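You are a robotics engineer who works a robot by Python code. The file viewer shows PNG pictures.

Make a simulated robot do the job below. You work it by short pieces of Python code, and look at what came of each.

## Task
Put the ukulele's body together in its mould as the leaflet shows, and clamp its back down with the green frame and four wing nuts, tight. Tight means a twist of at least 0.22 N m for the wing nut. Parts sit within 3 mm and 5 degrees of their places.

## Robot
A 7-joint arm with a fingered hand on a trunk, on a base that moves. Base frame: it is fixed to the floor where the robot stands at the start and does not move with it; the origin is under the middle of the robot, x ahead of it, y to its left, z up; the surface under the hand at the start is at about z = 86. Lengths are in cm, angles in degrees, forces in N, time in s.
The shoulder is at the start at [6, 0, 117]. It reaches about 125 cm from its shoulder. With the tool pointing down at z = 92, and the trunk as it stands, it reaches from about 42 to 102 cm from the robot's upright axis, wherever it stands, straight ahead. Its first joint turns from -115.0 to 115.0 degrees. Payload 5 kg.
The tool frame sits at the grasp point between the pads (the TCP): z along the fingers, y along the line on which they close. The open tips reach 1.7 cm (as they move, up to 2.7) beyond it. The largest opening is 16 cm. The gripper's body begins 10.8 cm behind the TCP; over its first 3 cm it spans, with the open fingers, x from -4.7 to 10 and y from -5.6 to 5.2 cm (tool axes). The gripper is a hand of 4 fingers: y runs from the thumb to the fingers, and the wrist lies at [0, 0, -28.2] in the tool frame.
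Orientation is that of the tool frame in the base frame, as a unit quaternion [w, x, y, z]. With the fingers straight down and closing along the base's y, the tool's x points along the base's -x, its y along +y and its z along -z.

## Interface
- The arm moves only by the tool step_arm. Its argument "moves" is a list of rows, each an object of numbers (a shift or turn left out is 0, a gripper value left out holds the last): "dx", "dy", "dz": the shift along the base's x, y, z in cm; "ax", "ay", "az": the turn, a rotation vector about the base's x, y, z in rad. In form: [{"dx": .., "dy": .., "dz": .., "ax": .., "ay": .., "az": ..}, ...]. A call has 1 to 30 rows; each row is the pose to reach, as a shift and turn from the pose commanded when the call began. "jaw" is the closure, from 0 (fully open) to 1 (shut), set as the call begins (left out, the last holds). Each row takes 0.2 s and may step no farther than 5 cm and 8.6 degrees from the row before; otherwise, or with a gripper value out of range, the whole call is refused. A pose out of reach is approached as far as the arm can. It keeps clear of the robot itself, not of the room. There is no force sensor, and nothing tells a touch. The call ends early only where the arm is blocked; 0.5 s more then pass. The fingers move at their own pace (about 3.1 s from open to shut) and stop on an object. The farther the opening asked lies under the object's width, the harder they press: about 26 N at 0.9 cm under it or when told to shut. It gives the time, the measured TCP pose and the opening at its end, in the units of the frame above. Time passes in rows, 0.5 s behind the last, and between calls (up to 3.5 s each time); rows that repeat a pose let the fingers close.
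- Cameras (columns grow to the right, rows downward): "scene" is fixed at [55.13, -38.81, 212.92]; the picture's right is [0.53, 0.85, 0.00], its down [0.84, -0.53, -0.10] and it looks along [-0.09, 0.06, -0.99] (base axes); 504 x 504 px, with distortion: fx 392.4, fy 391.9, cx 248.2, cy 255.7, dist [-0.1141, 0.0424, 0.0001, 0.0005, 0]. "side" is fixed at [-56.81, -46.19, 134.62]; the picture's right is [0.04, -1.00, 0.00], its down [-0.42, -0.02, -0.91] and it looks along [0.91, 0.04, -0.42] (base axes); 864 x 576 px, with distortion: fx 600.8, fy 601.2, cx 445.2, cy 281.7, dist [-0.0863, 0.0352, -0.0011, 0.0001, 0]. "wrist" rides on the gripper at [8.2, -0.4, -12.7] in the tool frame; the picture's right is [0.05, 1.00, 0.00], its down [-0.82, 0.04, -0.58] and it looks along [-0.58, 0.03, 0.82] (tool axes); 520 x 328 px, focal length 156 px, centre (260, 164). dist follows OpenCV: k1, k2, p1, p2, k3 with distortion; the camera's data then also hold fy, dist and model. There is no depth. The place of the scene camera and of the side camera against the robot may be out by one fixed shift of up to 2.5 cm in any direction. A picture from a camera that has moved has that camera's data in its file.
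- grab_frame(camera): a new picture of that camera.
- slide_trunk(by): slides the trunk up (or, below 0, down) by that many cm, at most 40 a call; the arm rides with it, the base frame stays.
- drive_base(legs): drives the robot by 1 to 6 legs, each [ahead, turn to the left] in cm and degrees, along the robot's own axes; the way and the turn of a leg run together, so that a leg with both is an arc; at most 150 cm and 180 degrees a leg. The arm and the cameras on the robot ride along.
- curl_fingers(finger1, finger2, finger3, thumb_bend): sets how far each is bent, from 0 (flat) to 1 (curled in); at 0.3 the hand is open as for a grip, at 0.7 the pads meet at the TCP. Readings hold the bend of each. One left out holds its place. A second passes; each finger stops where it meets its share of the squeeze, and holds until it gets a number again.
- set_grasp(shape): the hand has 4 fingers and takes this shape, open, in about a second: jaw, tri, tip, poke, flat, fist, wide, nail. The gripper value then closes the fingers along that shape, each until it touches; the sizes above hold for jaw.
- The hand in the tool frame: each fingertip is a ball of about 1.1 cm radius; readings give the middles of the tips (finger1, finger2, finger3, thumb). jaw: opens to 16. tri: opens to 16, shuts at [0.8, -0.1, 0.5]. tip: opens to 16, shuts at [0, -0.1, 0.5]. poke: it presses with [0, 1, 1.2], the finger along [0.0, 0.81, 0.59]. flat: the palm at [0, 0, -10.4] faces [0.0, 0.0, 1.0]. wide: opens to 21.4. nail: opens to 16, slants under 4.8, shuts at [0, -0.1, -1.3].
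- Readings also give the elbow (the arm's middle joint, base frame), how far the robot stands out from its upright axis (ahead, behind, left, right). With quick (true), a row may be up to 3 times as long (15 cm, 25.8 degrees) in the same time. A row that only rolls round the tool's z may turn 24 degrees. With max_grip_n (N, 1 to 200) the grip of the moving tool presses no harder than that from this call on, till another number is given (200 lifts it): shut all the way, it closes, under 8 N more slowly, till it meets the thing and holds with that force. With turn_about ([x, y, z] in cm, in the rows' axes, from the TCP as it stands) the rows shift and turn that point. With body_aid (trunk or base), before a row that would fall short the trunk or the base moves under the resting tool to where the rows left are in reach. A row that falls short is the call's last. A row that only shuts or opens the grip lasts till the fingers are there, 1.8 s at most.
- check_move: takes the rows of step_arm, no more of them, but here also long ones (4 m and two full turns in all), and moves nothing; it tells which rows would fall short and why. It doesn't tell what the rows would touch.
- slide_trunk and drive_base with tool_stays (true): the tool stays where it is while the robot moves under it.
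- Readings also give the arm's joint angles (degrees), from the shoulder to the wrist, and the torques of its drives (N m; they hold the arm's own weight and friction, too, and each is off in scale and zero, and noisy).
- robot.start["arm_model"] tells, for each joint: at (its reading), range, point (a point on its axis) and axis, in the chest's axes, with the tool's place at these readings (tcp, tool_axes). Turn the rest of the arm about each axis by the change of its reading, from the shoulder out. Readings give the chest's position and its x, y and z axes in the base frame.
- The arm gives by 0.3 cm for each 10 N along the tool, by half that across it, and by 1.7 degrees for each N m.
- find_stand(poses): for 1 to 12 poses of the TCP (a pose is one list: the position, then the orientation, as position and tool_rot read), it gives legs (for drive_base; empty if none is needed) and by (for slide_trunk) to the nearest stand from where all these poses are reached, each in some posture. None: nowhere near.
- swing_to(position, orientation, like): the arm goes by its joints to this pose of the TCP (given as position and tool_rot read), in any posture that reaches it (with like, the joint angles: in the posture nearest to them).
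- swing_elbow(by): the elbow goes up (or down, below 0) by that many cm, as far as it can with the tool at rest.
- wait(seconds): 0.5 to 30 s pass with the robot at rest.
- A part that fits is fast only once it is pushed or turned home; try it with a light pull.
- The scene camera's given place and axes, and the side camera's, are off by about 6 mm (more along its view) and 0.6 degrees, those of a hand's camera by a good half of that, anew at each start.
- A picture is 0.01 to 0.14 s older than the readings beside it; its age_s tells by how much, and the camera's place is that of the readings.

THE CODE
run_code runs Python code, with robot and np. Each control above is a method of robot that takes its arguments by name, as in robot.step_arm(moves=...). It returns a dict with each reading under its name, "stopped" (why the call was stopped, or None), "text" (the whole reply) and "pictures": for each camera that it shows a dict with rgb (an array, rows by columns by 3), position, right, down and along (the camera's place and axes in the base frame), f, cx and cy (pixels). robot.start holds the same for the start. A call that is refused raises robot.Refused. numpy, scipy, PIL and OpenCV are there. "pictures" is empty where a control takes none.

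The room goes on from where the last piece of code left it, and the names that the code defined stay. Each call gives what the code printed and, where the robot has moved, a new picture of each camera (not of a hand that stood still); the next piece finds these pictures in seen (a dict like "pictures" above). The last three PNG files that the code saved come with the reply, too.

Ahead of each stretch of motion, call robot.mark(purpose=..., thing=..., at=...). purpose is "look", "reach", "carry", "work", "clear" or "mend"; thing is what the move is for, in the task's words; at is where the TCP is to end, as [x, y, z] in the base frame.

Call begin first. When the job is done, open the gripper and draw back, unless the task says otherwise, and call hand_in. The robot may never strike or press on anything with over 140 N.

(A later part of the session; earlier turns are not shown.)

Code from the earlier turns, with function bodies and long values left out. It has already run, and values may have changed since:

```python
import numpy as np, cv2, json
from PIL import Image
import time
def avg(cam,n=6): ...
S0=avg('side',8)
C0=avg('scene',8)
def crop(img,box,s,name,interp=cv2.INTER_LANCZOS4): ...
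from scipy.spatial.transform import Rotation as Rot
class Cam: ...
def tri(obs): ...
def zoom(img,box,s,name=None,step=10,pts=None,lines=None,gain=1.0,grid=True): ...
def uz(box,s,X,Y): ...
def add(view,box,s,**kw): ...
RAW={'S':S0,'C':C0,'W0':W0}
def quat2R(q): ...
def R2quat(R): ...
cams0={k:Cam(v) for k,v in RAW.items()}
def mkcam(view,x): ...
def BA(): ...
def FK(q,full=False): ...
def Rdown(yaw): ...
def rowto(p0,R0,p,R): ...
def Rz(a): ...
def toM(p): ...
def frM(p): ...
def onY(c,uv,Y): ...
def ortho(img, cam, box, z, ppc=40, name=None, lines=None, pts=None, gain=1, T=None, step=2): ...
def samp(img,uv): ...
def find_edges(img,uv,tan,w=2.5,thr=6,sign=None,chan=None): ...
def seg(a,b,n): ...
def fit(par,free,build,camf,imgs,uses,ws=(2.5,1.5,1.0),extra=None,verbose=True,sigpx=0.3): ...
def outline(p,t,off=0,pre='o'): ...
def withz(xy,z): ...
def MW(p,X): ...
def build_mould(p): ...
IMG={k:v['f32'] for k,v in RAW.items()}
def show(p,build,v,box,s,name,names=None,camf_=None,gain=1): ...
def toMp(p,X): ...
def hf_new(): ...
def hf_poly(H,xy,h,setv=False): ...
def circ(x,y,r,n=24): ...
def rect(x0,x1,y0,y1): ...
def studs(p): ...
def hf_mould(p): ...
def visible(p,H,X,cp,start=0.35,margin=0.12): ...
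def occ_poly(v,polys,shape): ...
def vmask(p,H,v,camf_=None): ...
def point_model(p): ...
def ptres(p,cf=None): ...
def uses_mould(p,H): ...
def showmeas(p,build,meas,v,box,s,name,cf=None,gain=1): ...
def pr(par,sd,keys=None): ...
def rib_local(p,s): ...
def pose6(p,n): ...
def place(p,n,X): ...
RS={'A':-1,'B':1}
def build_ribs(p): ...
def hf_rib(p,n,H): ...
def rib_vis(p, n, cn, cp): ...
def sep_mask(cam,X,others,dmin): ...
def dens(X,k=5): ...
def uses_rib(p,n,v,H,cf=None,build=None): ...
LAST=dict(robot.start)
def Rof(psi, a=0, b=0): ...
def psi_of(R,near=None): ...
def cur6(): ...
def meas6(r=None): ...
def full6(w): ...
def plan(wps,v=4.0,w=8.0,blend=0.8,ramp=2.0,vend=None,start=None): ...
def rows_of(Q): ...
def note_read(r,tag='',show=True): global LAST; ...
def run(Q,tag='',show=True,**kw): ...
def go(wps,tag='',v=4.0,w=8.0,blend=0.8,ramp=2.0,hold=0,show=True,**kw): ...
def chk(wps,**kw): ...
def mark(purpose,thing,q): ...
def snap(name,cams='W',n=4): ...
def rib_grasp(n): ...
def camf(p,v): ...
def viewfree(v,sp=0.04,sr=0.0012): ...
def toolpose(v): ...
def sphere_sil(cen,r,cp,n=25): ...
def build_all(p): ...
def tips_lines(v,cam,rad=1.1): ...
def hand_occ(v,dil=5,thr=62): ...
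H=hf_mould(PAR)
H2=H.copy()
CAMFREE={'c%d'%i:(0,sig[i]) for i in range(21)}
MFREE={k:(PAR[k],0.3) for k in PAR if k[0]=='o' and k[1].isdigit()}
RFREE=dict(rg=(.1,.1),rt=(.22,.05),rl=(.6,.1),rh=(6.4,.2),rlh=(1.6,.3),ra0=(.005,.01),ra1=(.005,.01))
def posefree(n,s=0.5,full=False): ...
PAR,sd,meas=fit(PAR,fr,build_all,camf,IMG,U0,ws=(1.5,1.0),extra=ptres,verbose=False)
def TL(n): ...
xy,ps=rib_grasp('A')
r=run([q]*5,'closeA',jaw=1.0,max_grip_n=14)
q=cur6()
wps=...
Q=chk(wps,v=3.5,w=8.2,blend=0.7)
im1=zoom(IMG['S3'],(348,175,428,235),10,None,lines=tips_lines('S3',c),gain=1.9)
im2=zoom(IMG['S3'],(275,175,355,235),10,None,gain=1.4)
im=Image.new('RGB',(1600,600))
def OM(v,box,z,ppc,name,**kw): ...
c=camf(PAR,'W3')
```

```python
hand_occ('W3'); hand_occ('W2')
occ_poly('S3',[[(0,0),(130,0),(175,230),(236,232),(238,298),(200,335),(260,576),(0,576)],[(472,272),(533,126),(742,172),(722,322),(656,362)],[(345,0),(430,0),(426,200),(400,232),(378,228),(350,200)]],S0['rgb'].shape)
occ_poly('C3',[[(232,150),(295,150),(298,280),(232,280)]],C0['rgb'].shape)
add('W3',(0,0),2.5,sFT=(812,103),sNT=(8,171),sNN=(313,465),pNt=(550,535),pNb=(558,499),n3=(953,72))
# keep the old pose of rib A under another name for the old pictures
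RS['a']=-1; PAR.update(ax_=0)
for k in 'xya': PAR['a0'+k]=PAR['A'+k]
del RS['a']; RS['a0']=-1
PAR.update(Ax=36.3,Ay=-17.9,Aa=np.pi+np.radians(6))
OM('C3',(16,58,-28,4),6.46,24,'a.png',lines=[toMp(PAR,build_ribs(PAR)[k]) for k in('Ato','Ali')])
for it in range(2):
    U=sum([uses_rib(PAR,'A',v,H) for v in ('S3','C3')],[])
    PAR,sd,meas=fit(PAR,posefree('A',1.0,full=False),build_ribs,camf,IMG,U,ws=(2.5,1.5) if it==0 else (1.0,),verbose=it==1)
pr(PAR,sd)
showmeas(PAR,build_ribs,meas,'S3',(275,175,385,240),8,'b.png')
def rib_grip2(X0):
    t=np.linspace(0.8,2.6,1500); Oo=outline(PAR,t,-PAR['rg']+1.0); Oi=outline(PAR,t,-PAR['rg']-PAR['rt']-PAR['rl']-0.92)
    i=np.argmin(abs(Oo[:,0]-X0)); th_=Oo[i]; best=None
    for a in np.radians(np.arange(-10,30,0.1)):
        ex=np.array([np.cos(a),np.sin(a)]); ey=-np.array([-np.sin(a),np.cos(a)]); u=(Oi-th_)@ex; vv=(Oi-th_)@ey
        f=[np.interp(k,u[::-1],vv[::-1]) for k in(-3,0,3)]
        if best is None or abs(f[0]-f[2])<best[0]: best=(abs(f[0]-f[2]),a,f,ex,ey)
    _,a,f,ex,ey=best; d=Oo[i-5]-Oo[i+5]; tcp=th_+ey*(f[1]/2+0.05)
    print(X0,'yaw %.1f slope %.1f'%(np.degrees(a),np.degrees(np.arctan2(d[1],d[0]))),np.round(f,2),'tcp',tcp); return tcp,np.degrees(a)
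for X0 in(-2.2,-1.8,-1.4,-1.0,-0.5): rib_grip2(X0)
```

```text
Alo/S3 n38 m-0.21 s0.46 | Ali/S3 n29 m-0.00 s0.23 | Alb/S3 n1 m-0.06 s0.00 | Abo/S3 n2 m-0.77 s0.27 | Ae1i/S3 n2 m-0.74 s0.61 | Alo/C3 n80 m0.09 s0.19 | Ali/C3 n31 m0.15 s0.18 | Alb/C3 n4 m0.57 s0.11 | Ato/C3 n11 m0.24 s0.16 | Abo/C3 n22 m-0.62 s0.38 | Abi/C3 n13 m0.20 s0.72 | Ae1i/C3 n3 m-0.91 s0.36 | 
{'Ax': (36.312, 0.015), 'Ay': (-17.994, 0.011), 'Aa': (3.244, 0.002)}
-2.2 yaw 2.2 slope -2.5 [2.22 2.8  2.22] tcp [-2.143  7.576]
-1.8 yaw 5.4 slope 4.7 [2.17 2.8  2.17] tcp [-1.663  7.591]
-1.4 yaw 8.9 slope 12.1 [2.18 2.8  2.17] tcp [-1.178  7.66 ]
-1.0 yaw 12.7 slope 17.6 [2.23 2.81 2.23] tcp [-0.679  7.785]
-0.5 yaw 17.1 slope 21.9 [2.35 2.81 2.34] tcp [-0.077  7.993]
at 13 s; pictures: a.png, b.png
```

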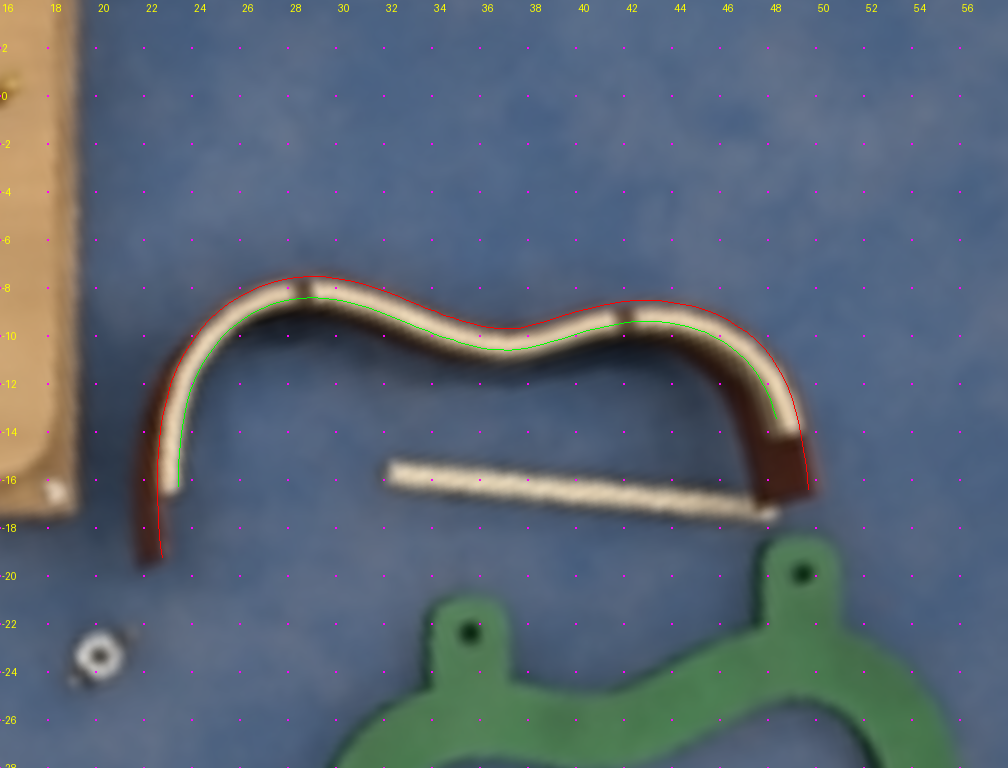

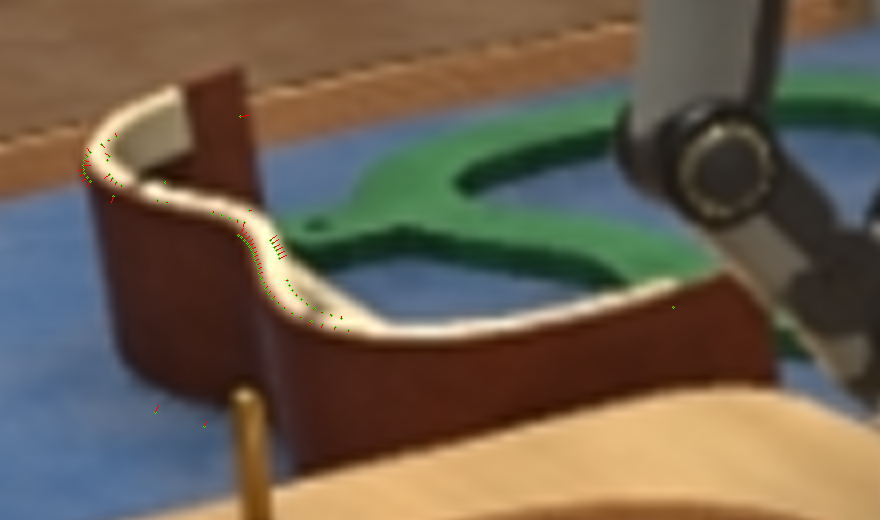

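```python
PAR.update(Az=0.7,Arx=np.radians(3),Ary=np.radians(1.7))
show(PAR,build_ribs,'S3',(275,175,385,240),8,'a.png',names=['Alo','Ali','Abo','Ato'])
for it in range(3):
    U=sum([uses_rib(PAR,'A',v,H) for v in ('S3','C3')],[])
    PAR,sd,meas=fit(PAR,posefree('A',1.0,full=True),build_ribs,camf,IMG,U,ws=(2.5,1.5) if it==0 else (1.0,),verbose=it==2)
pr(PAR,sd)
b=toMp(PAR,build_ribs(PAR)['Abo']); print(b[[0,15,30,45,60,75,89]])
show(PAR,build_ribs,'S3',(275,175,385,240),8,'a.png',names=['Alo','Ali','Abo','Ato'])
# joint calibration with the close view of the mould
def rn(U,a,b): return [(b+u[0][len(a):],)+tuple(u[1:]) for u in U]
def uses_mouldW(p,H,v,names='cav floor hole AN AF AL AT',wt=0.8):
    m=vmask(p,H,v); return [(n,v,m,dict(wt=wt)) for n in names.split()]
UA0=uses_mould(PAR,H2)+[(n,'W1',vmask(PAR,H2,'W1'),dict(wt=.5)) for n in('tN','tF','tT')]
UA0+=sum([uses_rib(PAR,n,v,H) for n in ('a0','B') for v in ('S','C','W0')],[])+uses_rib(PAR,'a0','W1',H)
UA0+=uses_mouldW(PAR,H,'W3')
fr={**CAMFREE,**MFREE,**RFREE,**posefree('a0'),**posefree('B'),**viewfree('W0'),**viewfree('W1'),**viewfree('W3')}
t0=time.time()
PAR,sd,meas=fit(PAR,fr,build_all,camf,IMG,UA0,ws=(3,1.2),extra=ptres,verbose=False); pr(PAR,sd); print(time.time()-t0)
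showmeas(PAR,build_all,meas,'W3',(0,0,400,240),3.5,'b.png')
```

```text
Alo/S3 n69 m0.08 s0.14 | Ali/S3 n62 m-0.18 s0.20 | Alb/S3 n4 m-0.17 s0.02 | Ato/S3 n6 m-0.29 s0.07 | Abo/S3 n24 m-0.06 s0.27 | Ae1i/S3 n7 m0.02 s0.07 | Alo/C3 n80 m0.10 s0.08 | Ali/C3 n45 m-0.08 s0.11 | Alb/C3 n7 m0.23 s0.27 | Ato/C3 n11 m-0.32 s0.39 | Abo/C3 n20 m-0.06 s0.24 | Abi/C3 n18 m0.03 s0.11 | Ae1o/C3 n8 m-0.02 s0.16 | 
{'Ax': (36.246, 0.013), 'Ay': (-18.596, 0.018), 'Aa': (3.236, 0.001), 'Az': (1.1, 0.026), 'Arx': (0.094, 0.003), 'Ary': (0.011, 0.001)}
[[ 22.71  -19.812   0.944]
 [ 23.201 -12.5     0.278]
 [ 28.992  -8.215  -0.004]
 [ 35.576 -10.2     0.31 ]
 [ 40.679  -9.635   0.359]
 [ 47.556 -11.046   0.625]
 [ 49.684 -17.255   1.241]]
{'c0': (0.415, 0.434), 'c1': (1.485, 0.447), 'c2': (-0.701, 0.461), 'c3': (0.091, 0.433), 'c4': (-0.206, 0.447), 'c5': (0.595, 0.415), 'c6': (-0.0, 0.0), 'c7': (0.004, 0.003), 'c8': (0.006, 0.001), 'c9': (-0.024, 0.43), 'c10': (0.444, 0.44), 'c11': (-0.707, 0.419), 'c12': (0.008, 0.001), 'c13': (0.01, 0.001), 'c14': (-0.008, 0.003), 'c15': (0.079, 0.041), 'c16': (-0.0, 0.109), 'c17': (0.16, 0.14), 'c18': (0.002, 0.001), 'c19': (-0.003, 0.002), 'c20': (0.001, 0.002), 'mx': (42.391, 0.05), 'my': (-22.941, 0.053), 'hb': (1.723, 0.022), 'hm': (5.748, 0.019), 'hf': (1.817, 0.017), 'bx': (19.921, 0.044), 'by': (17.427, 0.041), 'ax': (18.406, 0.041), 'ay': (16.147, 0.036), 'shx': (-4.956, 0.029), 'shr': (2.904, 0.018), 'tx0': (-64.73, 0.138), 'tx1': (64.606, 0.139), 'ty0': (-53.761, 0.118), 'ty1': (19.886, 0.045), 'pinx': (15.982, 0.046), 'hpin': (9.232, 0.061), 'sNx': (-7.346, 0.064), 'sNy': (11.331, 0.066), 'sTx': (6.953, 0.03), 'sTy': (13.924, 0.041), 'hst': (10.448, 0.039), 'scx': (18.954, 0.06), 'scy': (16.428, 0.053), 'hfr': (1.185, 0.051), 'hbl': (6.444,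 0.042), 'hnut': (1.104, 0.078), 'zt': (86.071, 0.167), 'mth': (0.727, 0.003), 'rg': (0.101, 0.018), 'rt': (0.19, 0.008), 'rl': (0.678, 0.006), 'rh': (6.45, 0.017), 'rlh': (1.719, 0.011), 'ra0': (0.006, 0.003), 'ra1': (0.004, 0.002), 'a0x': (36.564, 0.078), 'a0y': (-8.472, 0.03), 'a0a': (3.14, 0.001), 'Bx': (12.725, 0.039), 'By': (-31.477, 0.071), 'Ba': (3.157, 0.002), 'W0dx': (0.02, 0.034), 'W0dy': (0.01, 0.035), 'W0dz': (0.05, 0.035), 'W0rx': (0.001, 0.001), 'W0ry': (0.0, 0.001), 'W0rz': (-0.0, 0.001), 'W1dx': (-0.015, 0.035), 'W1dy': (-0.014, 0.036), 'W1dz': (0.008, 0.032), 'W1rx': (0.0, 0.001), 'W1ry': (0.001, 0.001), 'W1rz': (0.001, 0.001), 'W3dx': (-0.005, 0.04), 'W3dy': (0.003, 0.039), 'W3dz': (-0.06, 0.03), 'W3rx': (-0.001, 0.001), 'W3ry': (-0.001, 0.001), 'W3rz': (-0.001, 0.001)}
74.9114179611206
at 13 s; pictures: a.png, b.png
```

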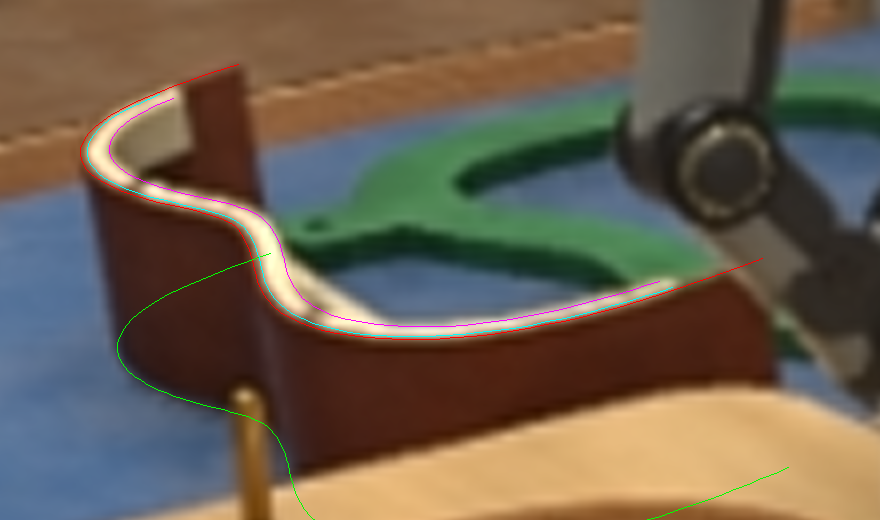

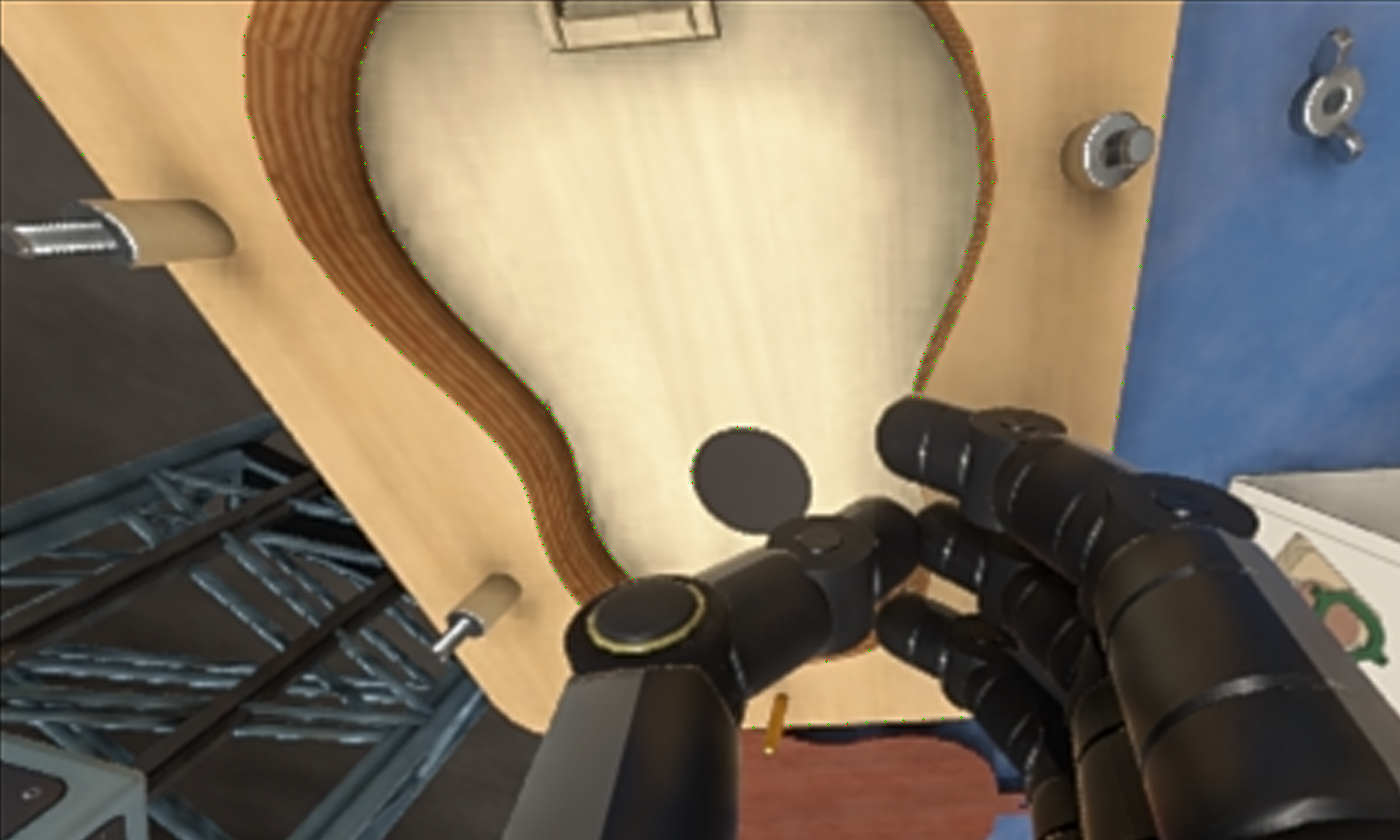

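```python
RS['a2']=-1
for k in 'xya': PAR['a2'+k]=PAR['a0'+k]
viewfree('W2')
for it in range(3):
    U=uses_rib(PAR,'a2','W2',H)
    PAR,sd,meas=fit(PAR,posefree('a2',0.5,full=True),build_ribs,camf,IMG,U,ws=(3,1.5) if it==0 else (1.0,),verbose=it==2)
pr(PAR,sd); print(PAR['a0x'],PAR['a0y'],PAR['a0a'])
p_,R_=toolpose('W2'); R,t=pose6(PAR,'a2')
for f in RAW['W2']['read']['fingertips']: print((toMp(PAR,p_+R_@np.array(f))-t)@R)
c=camf(PAR,'W2'); cv_=build_ribs(PAR)
zoom(IMG['W2'],(200,90,330,240),7,'a.png',lines=[c.proj(cv_['a2'+k]) for k in('to','lo','li','lb')]+tips_lines('W2',c,1.05),gain=1.7)
del RS['a2']
```

```text
a2lo/W2 n56 m-0.41 s0.43 | a2li/W2 n48 m0.21 s0.14 | a2lb/W2 n39 m-0.09 s0.17 | a2to/W2 n18 m-0.21 s0.50 | a2bi/W2 n12 m0.05 s0.14 | a2e1i/W2 n8 m0.05 s0.05 | 
{'a2x': (36.65, 0.016), 'a2y': (-8.622, 0.017), 'a2a': (3.149, 0.001), 'a2z': (0.268, 0.037), 'a2rx': (0.032, 0.003), 'a2ry': (-0.006, 0.002)}
36.56360537057263 -8.47245754911601 3.1404844702532486
[  1.199 -10.108   5.507]
[-1.67  -8.899  5.486]
[-4.748 -9.383  5.59 ]
[-1.277 -6.27   5.67 ]
at 13 s; pictures: a.png
```

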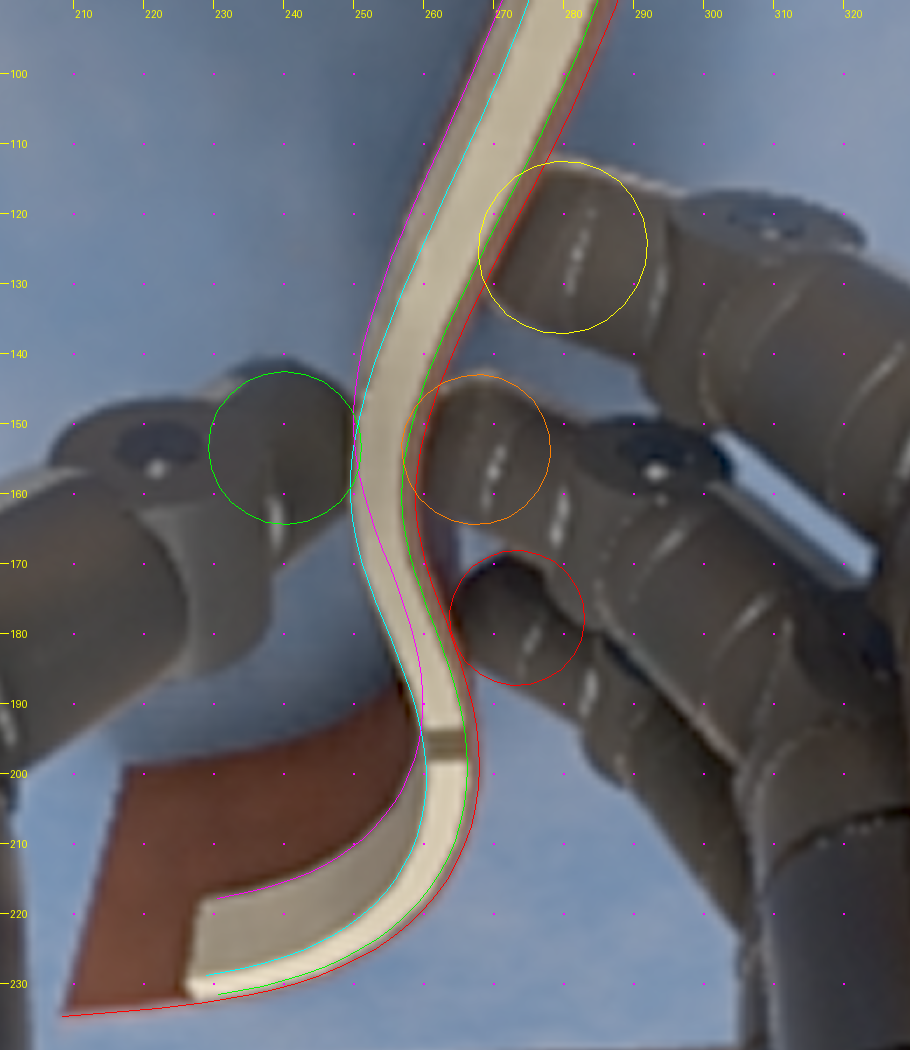

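```python
PAR.update(rt=0.24,rl=0.62)
def RM(psi,a=0,b=0): return Rot.from_rotvec(np.radians([a,b,0])).as_matrix()@Rdown(psi)
def to6(pos,Rm,near): return np.r_[pos,psi_of(Rz(PAR['mth'])@Rm,near)]
tcp,ya=rib_grip2(-1.6)
TILT=4.5; DEP=0.62
Rx=lambda d:Rot.from_euler('x',d,degrees=True).as_matrix()
# tool turned about its own x so that the thumb is lower
GR={'A':(np.array([tcp[0],-tcp[1],PAR['rh']-DEP]),Rdown(-ya)@Rx(-TILT)),'B':(np.array([tcp[0],tcp[1],PAR['rh']-DEP]),Rdown(180+ya)@Rx(-TILT))}
for n in GR:
    g,Rg=GR[n]; g-=Rg@np.array([0,0,0.45])+np.array([0,0,0.45])
    print(n,[(g+Rg@np.array(f)).round(2) for f in([0,-1.5,.35],[0,1.3,.6],[3,.7,.45])])
def part_grasp(n,near,up=0):
    R,t=pose6(PAR,n); g,Rg=GR[n]; return to6(R@g+t+np.array([0,0,up]),R@Rg,near)
U=sum([uses_rib(PAR,'A',v,H) for v in ('S3','C3')],[])
PAR,sd,meas=fit(PAR,posefree('A',1.0,full=True),build_ribs,camf,IMG,U,ws=(1.5,1.0),verbose=False); pr(PAR,sd)
g=part_grasp('A',-180); print(g,cur6())
q=cur6(); h=g+[0,0,4.0,0,0,0]
wps=[[q[0]+4,q[1],15.5,q[3]],[h[0]-4,h[1],14.5,*h[3:]],h]
chk(wps)
mark('mend','first rib (side)',g)
go(wps,'hoverA2',jaw=0.72,v=4)
snap('4','W'); hand_occ('W4'); viewfree('W4')
for it in range(2):
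    U=uses_rib(PAR,'A','W4',H)+sum([uses_rib(PAR,'A',v,H) for v in ('S3','C3')],[])
    PAR,sd,meas=fit(PAR,posefree('A',1.0,full=True),build_ribs,camf,IMG,U,ws=(2.5,1.2),verbose=it==1)
pr(PAR,sd); print(part_grasp('A',-180),LAST['fingertips'])
c=camf(PAR,'W4'); cv_=build_ribs(PAR)
zoom(IMG['W4'],(160,0,400,230),4,'a.png',lines=[c.proj(cv_['A'+k]) for k in('to','li')],gain=1.3)
```

```text
-1.6 yaw 7.1 slope 8.3 [2.14 2.78 2.14] tcp [-1.425  7.603]
A [array([-1.61, -9.09,  5.36]), array([-1.26, -6.31,  5.33]), array([-4.32, -6.54,  5.43])]
B [array([-1.61,  9.09,  5.36]), array([-1.26,  6.31,  5.33]), array([1.64, 7.28, 5.43])]
{'Ax': (36.186, 0.014), 'Ay': (-18.526, 0.02), 'Aa': (3.235, 0.001), 'Az': (1.063, 0.031), 'Arx': (0.091, 0.003), 'Ary': (0.013, 0.001)}
[  36.775  -10.298    6.191 -181.78    -9.623   -1.094] [  -1.768   -7.762   13.966 -186.907    0.       0.   ]
13 rows: every row is in reach
hoverA2 t15.7 M [  36.74  -10.18   10.   -181.78   -9.54   -1.01] err [-0.04  0.12 -0.19  0.    0.08  0.08] gap 4.39 q [-6.9, 36.6, -12.6, 101.3, 2.6, 35.4, 45.3] tau [-0.48, -38.1, -1.74, -9.73, -0.74, -0.05, 0.19] 
Alo/W4 n75 m-0.01 s0.35 | Ali/W4 n55 m0.01 s0.23 | Alb/W4 n25 m-0.25 s0.10 | Ato/W4 n36 m-0.15 s0.21 | Abo/W4 n19 m-0.13 s0.25 | Abi/W4 n12 m0.07 s0.27 | Alo/S3 n58 m0.48 s0.16 | Ali/S3 n53 m-0.00 s0.22 | Alb/S3 n4 m-0.15 s0.03 | Ato/S3 n6 m-0.09 s0.15 | Abo/S3 n26 m0.01 s0.34 | Ae1i/S3 n7 m0.16 s0.09 | Alo/C3 n80 m0.43 s0.12 | Ali/C3 n44 m0.02 s0.09 | Alb/C3 n5 m0.17 s0.20 | Ato/C3 n11 m-0.22 s0.47 | Abo/C3 n21 m0.07 s0.24 | Abi/C3 n18 m0.12 s0.09 | Ae1o/C3 n8 m0.08 s0.09 | 
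{'Ax': (36.217, 0.007), 'Ay': (-18.59, 0.01), 'Aa': (3.238, 0.001), 'Az': (1.035, 0.015), 'Arx': (0.084, 0.002), 'Ary': (0.011, 0.001)}
[  36.795  -10.394    6.216 -181.612   -9.242   -0.994] [[3.01, 3.27, 0.7], [0.01, 3.24, 0.57], [-3.01, 3.31, 0.72], [0.01, -3.48, 0.34]]
at 16 s; pictures: scene, wrist, side, a.png
```

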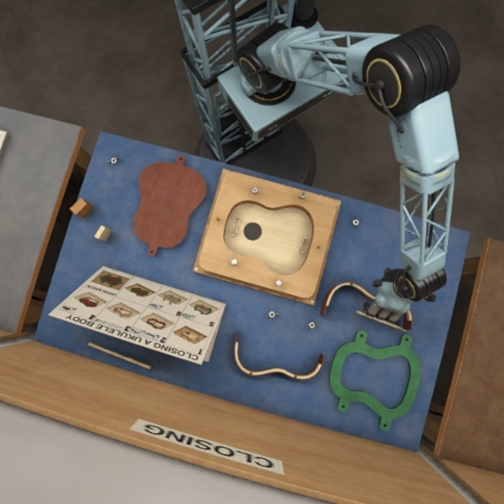

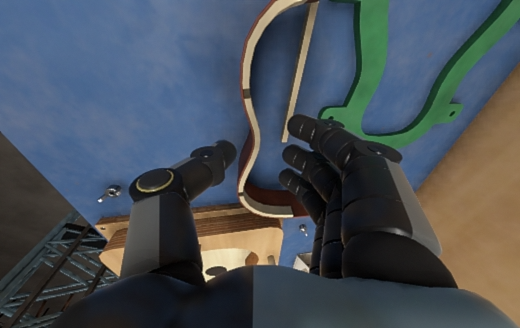

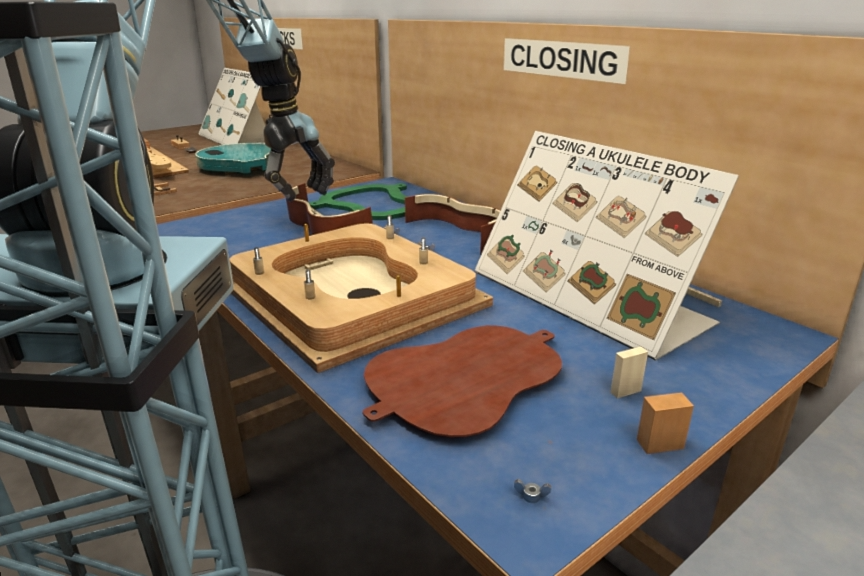

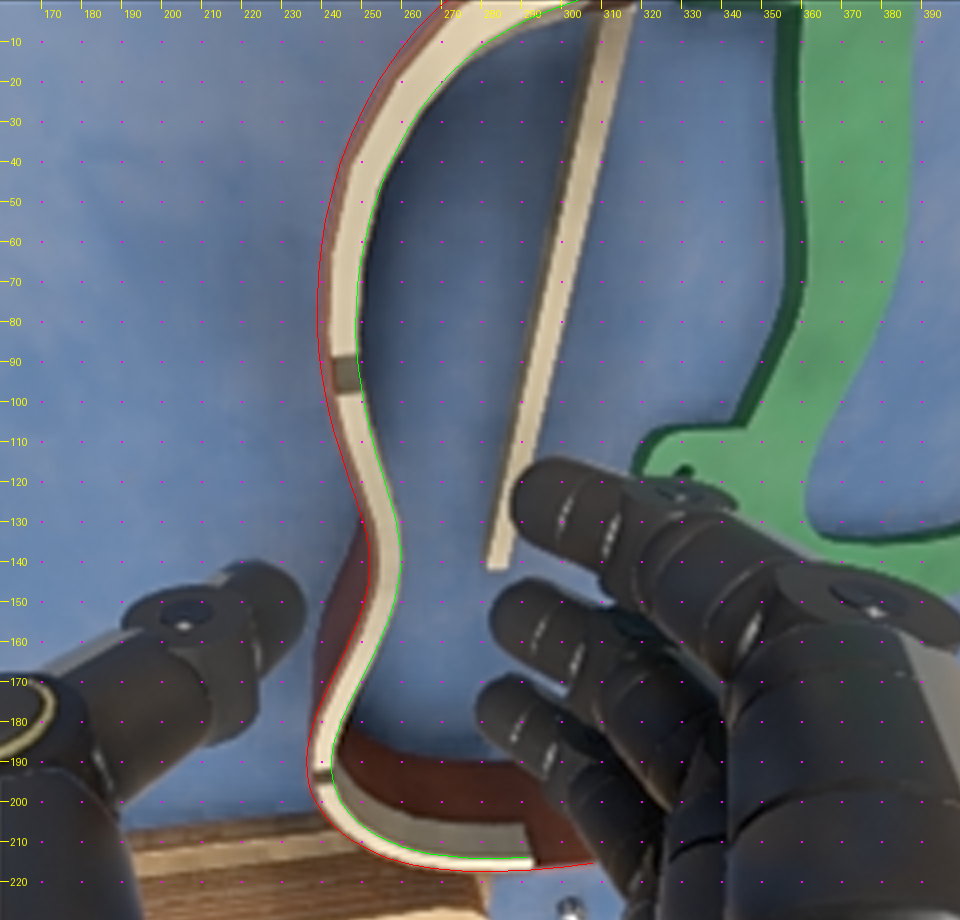

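```python
g=part_grasp('A',-180)
go([g+[0,-0.05,0.08,0,0,0]],'downA2',v=1.5)
r=run([cur6()]*5,'closeA2',jaw=1.0,max_grip_n=10); print(r['fingertips'],r['bend'])
snap('5','W',2)
r=go([cur6()+[0,0,2.5,0,0,0]],'liftA2',v=0.8); print(r['fingertips'],r['bend'])
snap('6','WS')
def side_by_side(ims,name):
    im=Image.new('RGB',(sum(i.width for i in ims),max(i.height for i in ims))); x=0
    for i in ims: im.paste(i,(x,0)); x+=i.width
    im.save(name)
side_by_side([zoom(IMG[v],(180,0,360,260),3.5,gain=1.4) for v in('W5','W6')],'a.png')
```

```text
downA2 t17.0 M [  36.94  -10.44    6.16 -181.78   -9.48   -1.16] err [ 0.15  0.   -0.14 -0.17 -0.23 -0.17] gap 4.39 q [-6.3, 39.8, -12.1, 101.4, 3.2, 32.0, 45.0] tau [-0.03, -39.04, -1.52, -10.25, -0.74, -0.03, 0.17] 
closeA2 t19.6 M [  36.94  -10.42    6.21 -181.78   -9.48   -1.16] err [ 0.14  0.02 -0.09 -0.17 -0.23 -0.17] gap 0.26 q [-6.3, 39.8, -12.1, 101.5, 3.3, 32.0, 45.0] tau [-1.34, -38.36, -1.97, -9.42, -0.83, -0.07, 0.18] 
[[2.99, 0.88, 0.54], [-0.01, 1.24, 0.74], [-2.99, 0.6, 0.59], [0.0, -1.49, 0.39]] [0.71, 0.69, 0.71, 0.68]
liftA2 t21.1 M [  36.9   -10.48    8.77 -181.78   -9.48   -1.16] err [ 0.1  -0.04 -0.03 -0.17 -0.23 -0.17] gap 0.25 q [-6.6, 37.8, -12.5, 101.2, 3.0, 34.3, 45.0] tau [-0.79, -37.61, -2.05, -10.55, -1.01, 0.12, 0.21] 
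[[2.99, 0.88, 0.54], [-0.01, 1.24, 0.74], [-2.99, 0.6, 0.59], [0.0, -1.49, 0.39]] [0.71, 0.69, 0.72, 0.68]
at 21 s; pictures: scene, wrist, side, a.png
```

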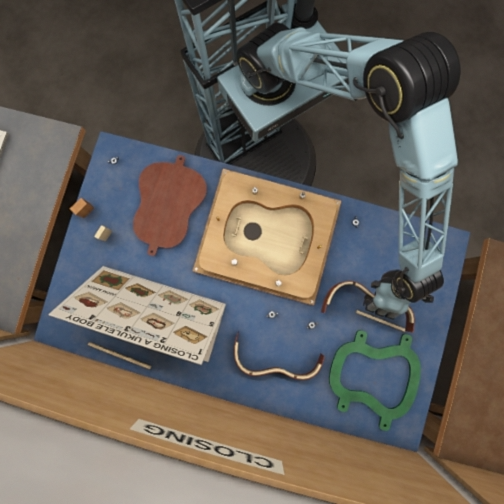

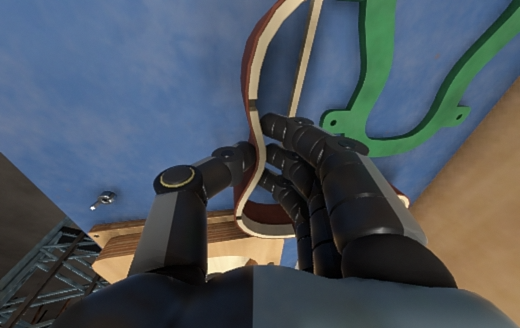

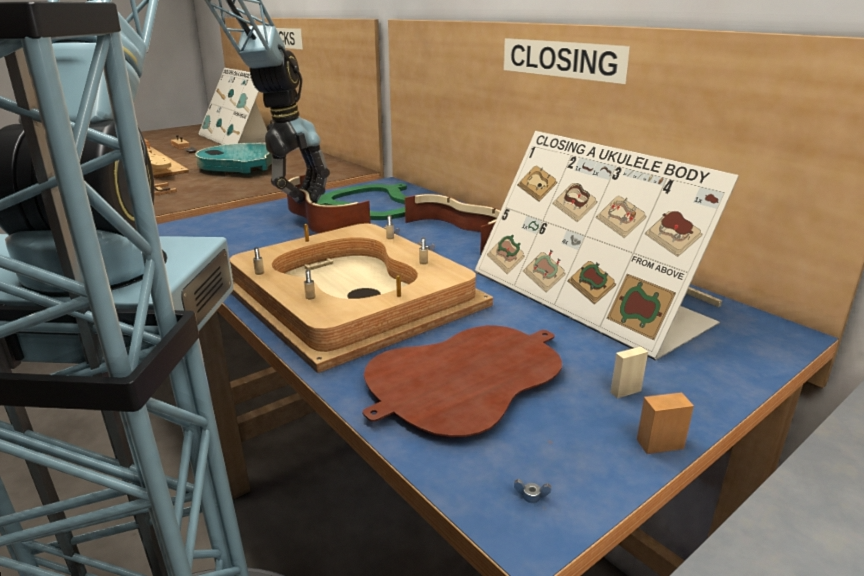

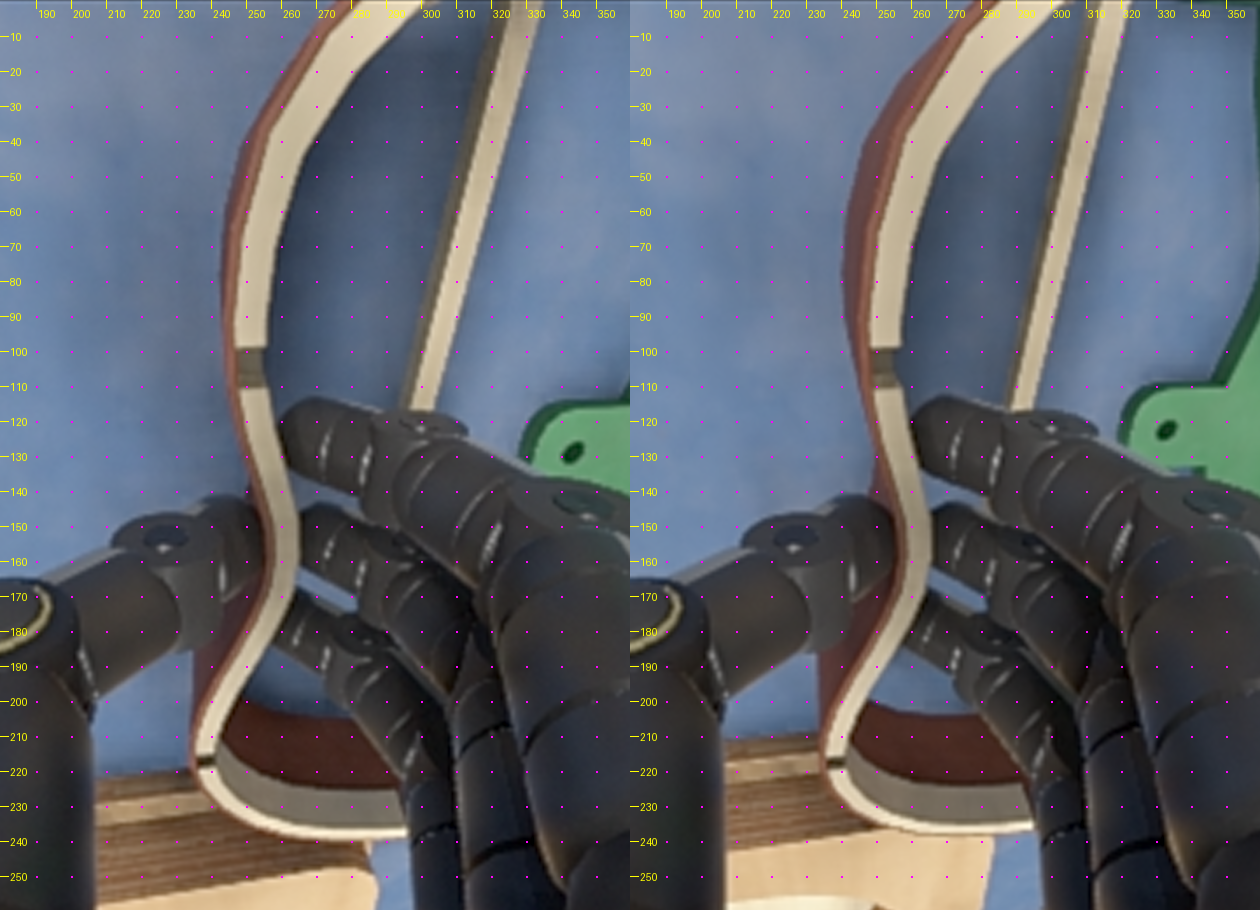

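```python
def set_pose(p,n,R,t):
    # R = Rz(a) * rotvec(rx,ry,0)
    z=R[:,2]; ax=np.cross([0,0,1],z); s=np.linalg.norm(ax); rv=ax/s*np.arctan2(s,z[2]) if s>1e-9 else np.zeros(3)
    Y=Rot.from_rotvec(-rv).as_matrix()@R; a=np.arctan2(Y[1,0],Y[0,0]); l=Rz(a).T@rv
    p.update({n+'x':t[0],n+'y':t[1],n+'z':t[2],n+'a':a,n+'rx':l[0],n+'ry':l[1]})
NOMP=np.array([8.15,-0.43,-12.7]); NOMR=None
_R=[cams0[v].R@toolpose(v)[1] for v in cams0 if v[0]=='W']; NOMR=Rot.from_matrix(_R).mean().as_matrix()
NOMP=np.mean([toolpose(v)[1].T@(cams0[v].p-toolpose(v)[0]) for v in cams0 if v[0]=='W'],0); print(NOMP)
def toolM(v,p=None):
    # tool pose in the mould frame, consistent with the camera pose of view v (with its per-view correction)
    p=p or PAR; c=cams0[v]; R=c.R.T@NOMR; t=c.p-R@NOMP
    if v+'dx' in p:
        c0=mkcam(v,np.array([p['c%d'%i] for i in range(21)])); c1=camf(p,v); D=c1.R.T@c0.R; t=c1.p+D@(t-c0.p); R=D@R
    return Rz(p['mth']).T@R,toMp(p,t)
def inhand(n,v):
    Rt,tt=toolM(v); R,t=pose6(PAR,n); return Rt.T@R,Rt.T@(t-tt)
def from_hand(n,v,IH):
    Rt,tt=toolM(v); set_pose(PAR,n,Rt@IH[0],Rt@IH[1]+tt)
def hand_for(IH,R,t,near):
    Rt=R@IH[0].T; return to6(t-Rt@IH[1],Rt,near)
def fit_rib(n,views,ws=(3,2,1.2),verbose=True):
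    global PAR
    for it,w in enumerate(ws):
        U=sum([uses_rib(PAR,n,v,H) for v in views],[])
        PAR,sd,meas=fit(PAR,posefree(n,1.0,full=True),build_ribs,camf,IMG,U,ws=(w,),verbose=verbose and it==len(ws)-1)
    if verbose: pr(PAR,sd)
    return meas
def drawrib(n,v,box,s,name=None,gain=1.3):
    c=camf(PAR,v); cv_=build_ribs(PAR); L=[]
    for k in('to','lo','li','lb','bo','bi'):
        m=rib_vis(PAR,n,k,c.p); uv=c.proj(cv_[n+k])
        L+=[([a,b],(0,255,0)) for a,b,o in zip(uv[:-1:2],uv[1::2],m[::2]) if o]
    return zoom(IMG[v],box,s,name,lines=L,gain=gain,grid=False)
IHs={}
for v in('W5','W6'):
    hand_occ(v)
    if v=='W6': from_hand('A',v,IHs['W5'])
    fit_rib('A',[v],verbose=False); IHs[v]=inhand('A',v); print(v,hand_for(IHs[v],np.eye(3),np.zeros(3),0))
note_read(robot.wait(seconds=2.0),'wait'); snap('7','W'); hand_occ('W7'); from_hand('A','W7',IHs['W6']); fit_rib('A',['W7']); IHs['W7']=inhand('A','W7'); print(hand_for(IHs['W7'],np.eye(3),np.zeros(3),0))
drawrib('A','W7',(180,0,360,260),4,'a.png')
```

```text
[  8.178  -0.423 -12.727]
W5 [-1.439 -7.504  5.521 -6.203  5.269 -1.746]
W6 [-1.484 -7.564  5.476 -5.317  6.802 -2.684]
wait t23.1 M [  36.9   -10.48    8.76 -181.78   -9.48   -1.16] err [ 0.1  -0.04 -0.04 -0.17 -0.23 -0.17] gap 0.2 q [-6.6, 37.8, -12.5, 101.2, 3.0, 34.3, 45.0] tau [-1.1, -37.53, -1.83, -10.55, -0.83, -0.03, 0.19] 
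Alo/W7 n62 m-0.01 s0.21 | Ali/W7 n44 m0.03 s0.11 | Alb/W7 n14 m-0.38 s0.04 | Ato/W7 n28 m0.11 s0.39 | Abo/W7 n27 m-0.03 s0.25 | Abi/W7 n10 m0.05 s0.13 | 
{'Ax': (36.063, 0.013), 'Ay': (-18.317, 0.008), 'Aa': (-3.075, 0.001), 'Az': (2.977, 0.027), 'Arx': (0.019, 0.002), 'Ary': (0.039, 0.002)}
[-1.562 -7.674  5.842 -5.432  8.453 -1.656]
at 23 s; pictures: scene, wrist, side, a.png
```

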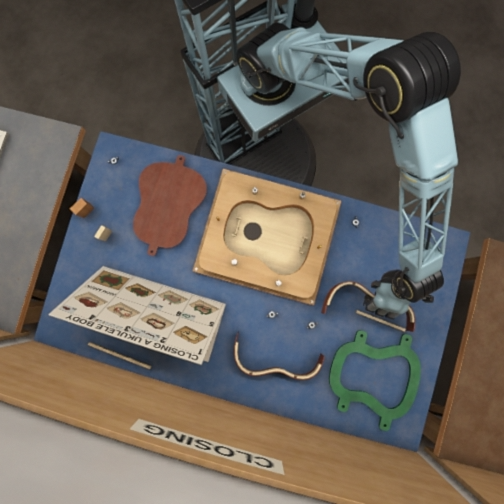

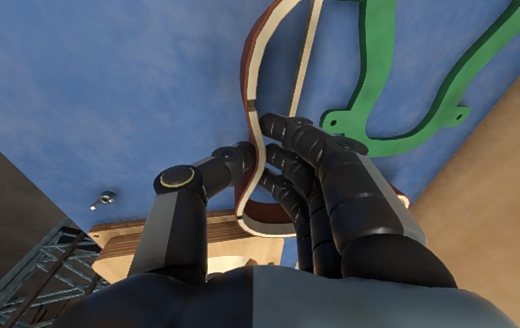

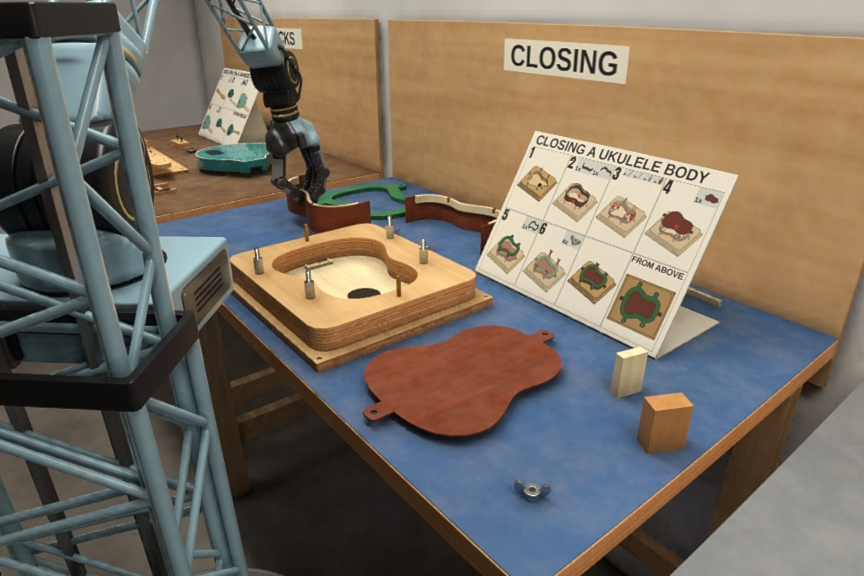

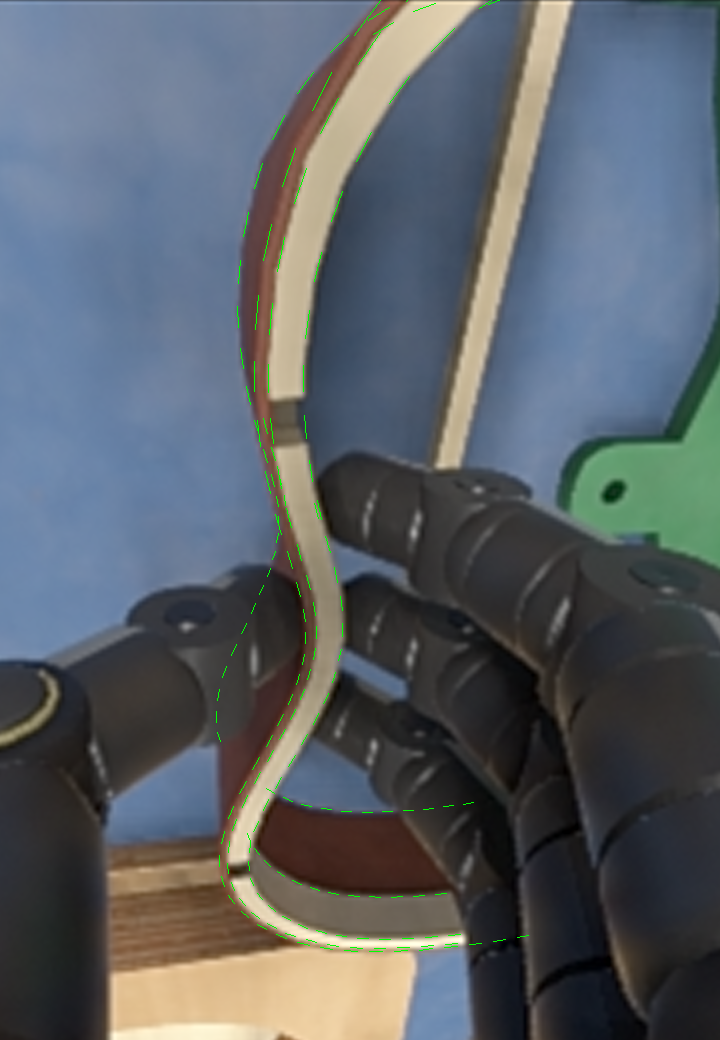

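```python
d=np.clip(128+3*(IMG['W7']-IMG['W6']),0,255); 
PAR.update(nx0=6.62,nx1=-6.7,nw=0.84)
_rl=rib_local
def notch_t(p,X):
    t=np.linspace(0.3,2.85,300); o=outline(p,t,-p['rg']-p['rt']); return np.interp(-X,-o[:,0],o[:,1])
def rib_local(p,s,_rl=_rl):
    c=_rl(p,s)
    for nm,X in(('n0',p['nx0']),('n1',p['nx1'])):
        y=notch_t(p,X)
        for sg,k in((1,'p'),(-1,'m')): c[nm+k]=seg((X+sg*p['nw']/2,s*(y-0.17),p['rh']),(X+sg*p['nw']/2,s*(y-p['rl']+0.17),p['rh']),4)
    return c
_ur=uses_rib
def uses_rib(p,n,v,H,cf=None,build=None,_ur=_ur):
    U=_ur(p,n,v,H,cf,build)
    if v[0]=='W':
        cam=camf(p,v); cv_=build_ribs(p); vm=vmask(p,H,v)
        for nm in('n0','n1'):
            a=cam.proj(cv_[n+nm+'p']); b=cam.proj(cv_[n+nm+'m'])
            if np.linalg.norm(a[0]-b[0])>2.5 and np.linalg.norm(a[0]-a[-1])>1.0:
                U+=[(n+nm+k,v,vm,dict(thr=12,wt=1.0)) for k in 'pm']
    return U
occ_poly('S6',[[(262,100),(335,100),(332,196),(300,204),(270,196)]],S0['rgb'].shape)
meas=fit_rib('A',['W7','S6'],ws=(2.5,1.5,1.0)); IH=inhand('A','W7'); print(hand_for(IH,np.eye(3),np.zeros(3),0))
side_by_side([zoom(d,(180,0,360,260),3),drawrib('A','W7',(180,0,360,260),3),drawrib('A','S6',(275,165,385,245),6)],'a.png')
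```

```text
Alo/W7 n62 m-0.00 s0.20 | Ali/W7 n46 m-0.01 s0.16 | Alb/W7 n14 m-0.39 s0.05 | Ato/W7 n27 m0.06 s0.32 | Abo/W7 n26 m0.04 s0.20 | Abi/W7 n10 m0.07 s0.11 | An0p/W7 n4 m0.24 s0.01 | An0m/W7 n4 m-0.14 s0.05 | Alo/S6 n7 m0.29 s0.10 | Ali/S6 n6 m-0.29 s0.30 | Ato/S6 n5 m-0.44 s0.07 | Abo/S6 n38 m-0.02 s0.14 | Ae0o/S6 n7 m0.46 s0.17 | 
{'Ax': (36.076, 0.009), 'Ay': (-18.318, 0.008), 'Aa': (-3.076, 0.001), 'Az': (2.997, 0.017), 'Arx': (0.019, 0.001), 'Ary': (0.039, 0.001)}
[-1.547 -7.674  5.826 -5.396  8.419 -1.687]
at 23 s; pictures: a.png
```

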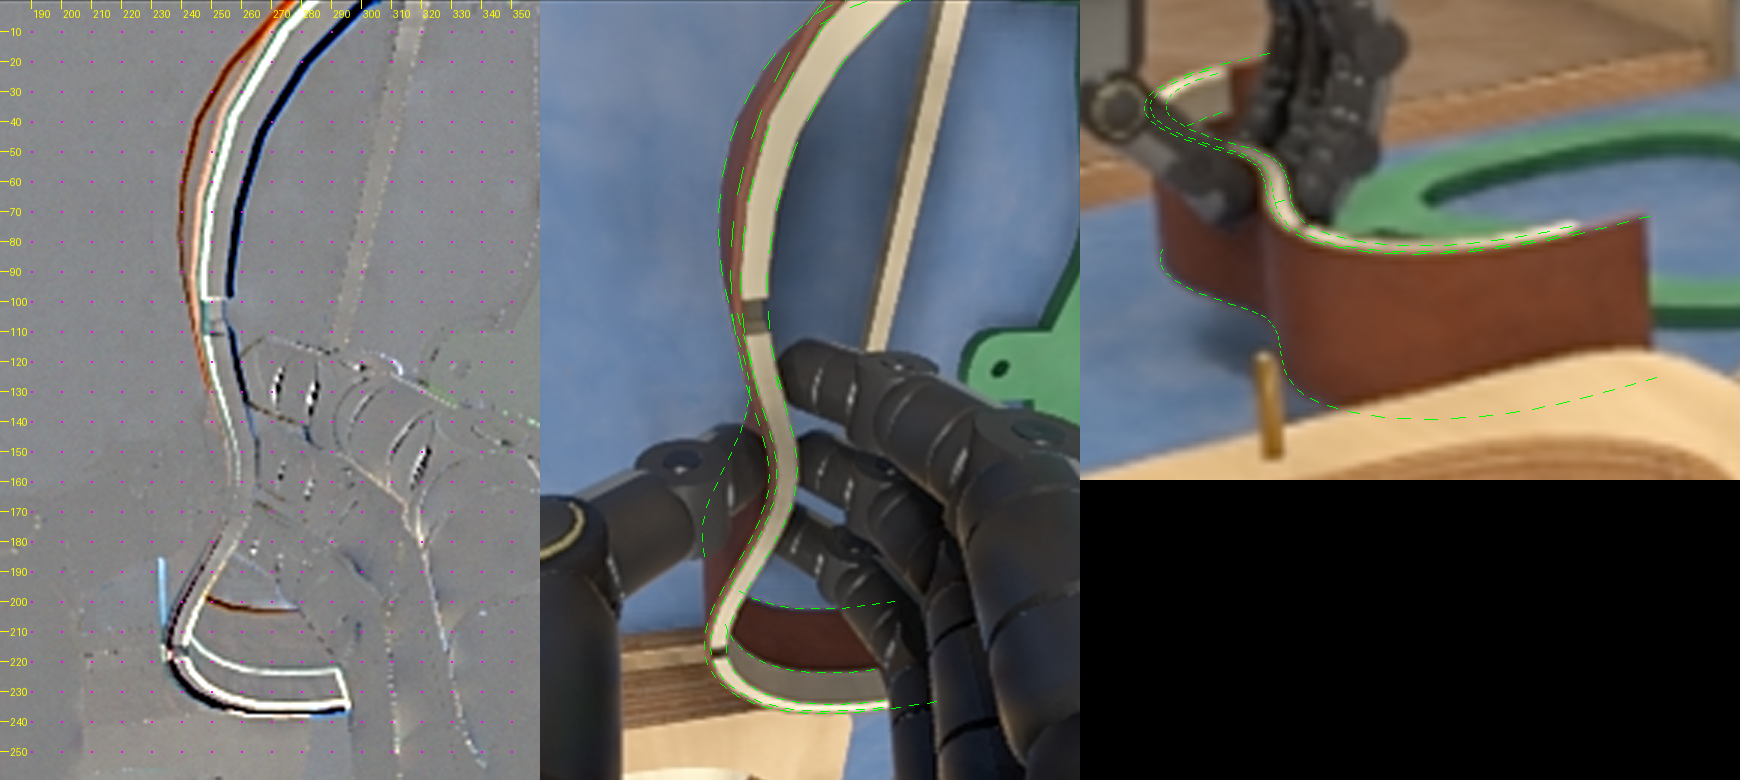

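```python
q=cur6()
def ribat(IH,x,y,z,near,yaw=0,rx=0,ry=0): return hand_for(IH,Rot.from_rotvec(np.radians([rx,ry,0])).as_matrix()@Rz(np.radians(yaw)),np.array([x,y,z]),near)
w0=ribat(IH,q[0]-1.5,q[1]-7.6,8,-180,yaw=-177)
def ribvia(IH,hx,hy,z,yaw):
    w=ribat(IH,0,0,z,yaw-5,yaw=yaw); w[:2]=hx,hy; return w
wps=[ribvia(IH,q[0],q[1],8,-177),ribvia(IH,q[0]-3,q[1],12.5,-165),ribvia(IH,25,-9.5,13,-120),ribvia(IH,12,-8.5,13,-60),ribvia(IH,0,-7.6,12.8,-6),ribat(IH,0,0.2,11,-5),ribat(IH,0,0.2,7.8,-5)]
print(np.array(wps))
Q=chk(wps,v=3.2,w=8.2,blend=0.7)
```

```text
[[  36.795  -10.444   13.826 -182.396   -8.496    1.244]
 [  33.795  -10.444   18.326 -170.396   -8.569   -0.55 ]
 [  25.      -9.5     18.826 -125.396   -5.67    -6.448]
 [  12.      -8.5     18.826  -65.396    2.749   -8.134]
 [   0.      -7.6     18.626  -11.396    8.197   -2.558]
 [  -1.547   -7.474   16.826   -5.396    8.419   -1.687]
 [  -1.547   -7.474   13.626   -5.396    8.419   -1.687]]
27 rows: every row is in reach
at 23 s; pictures: scene, wrist, side
```

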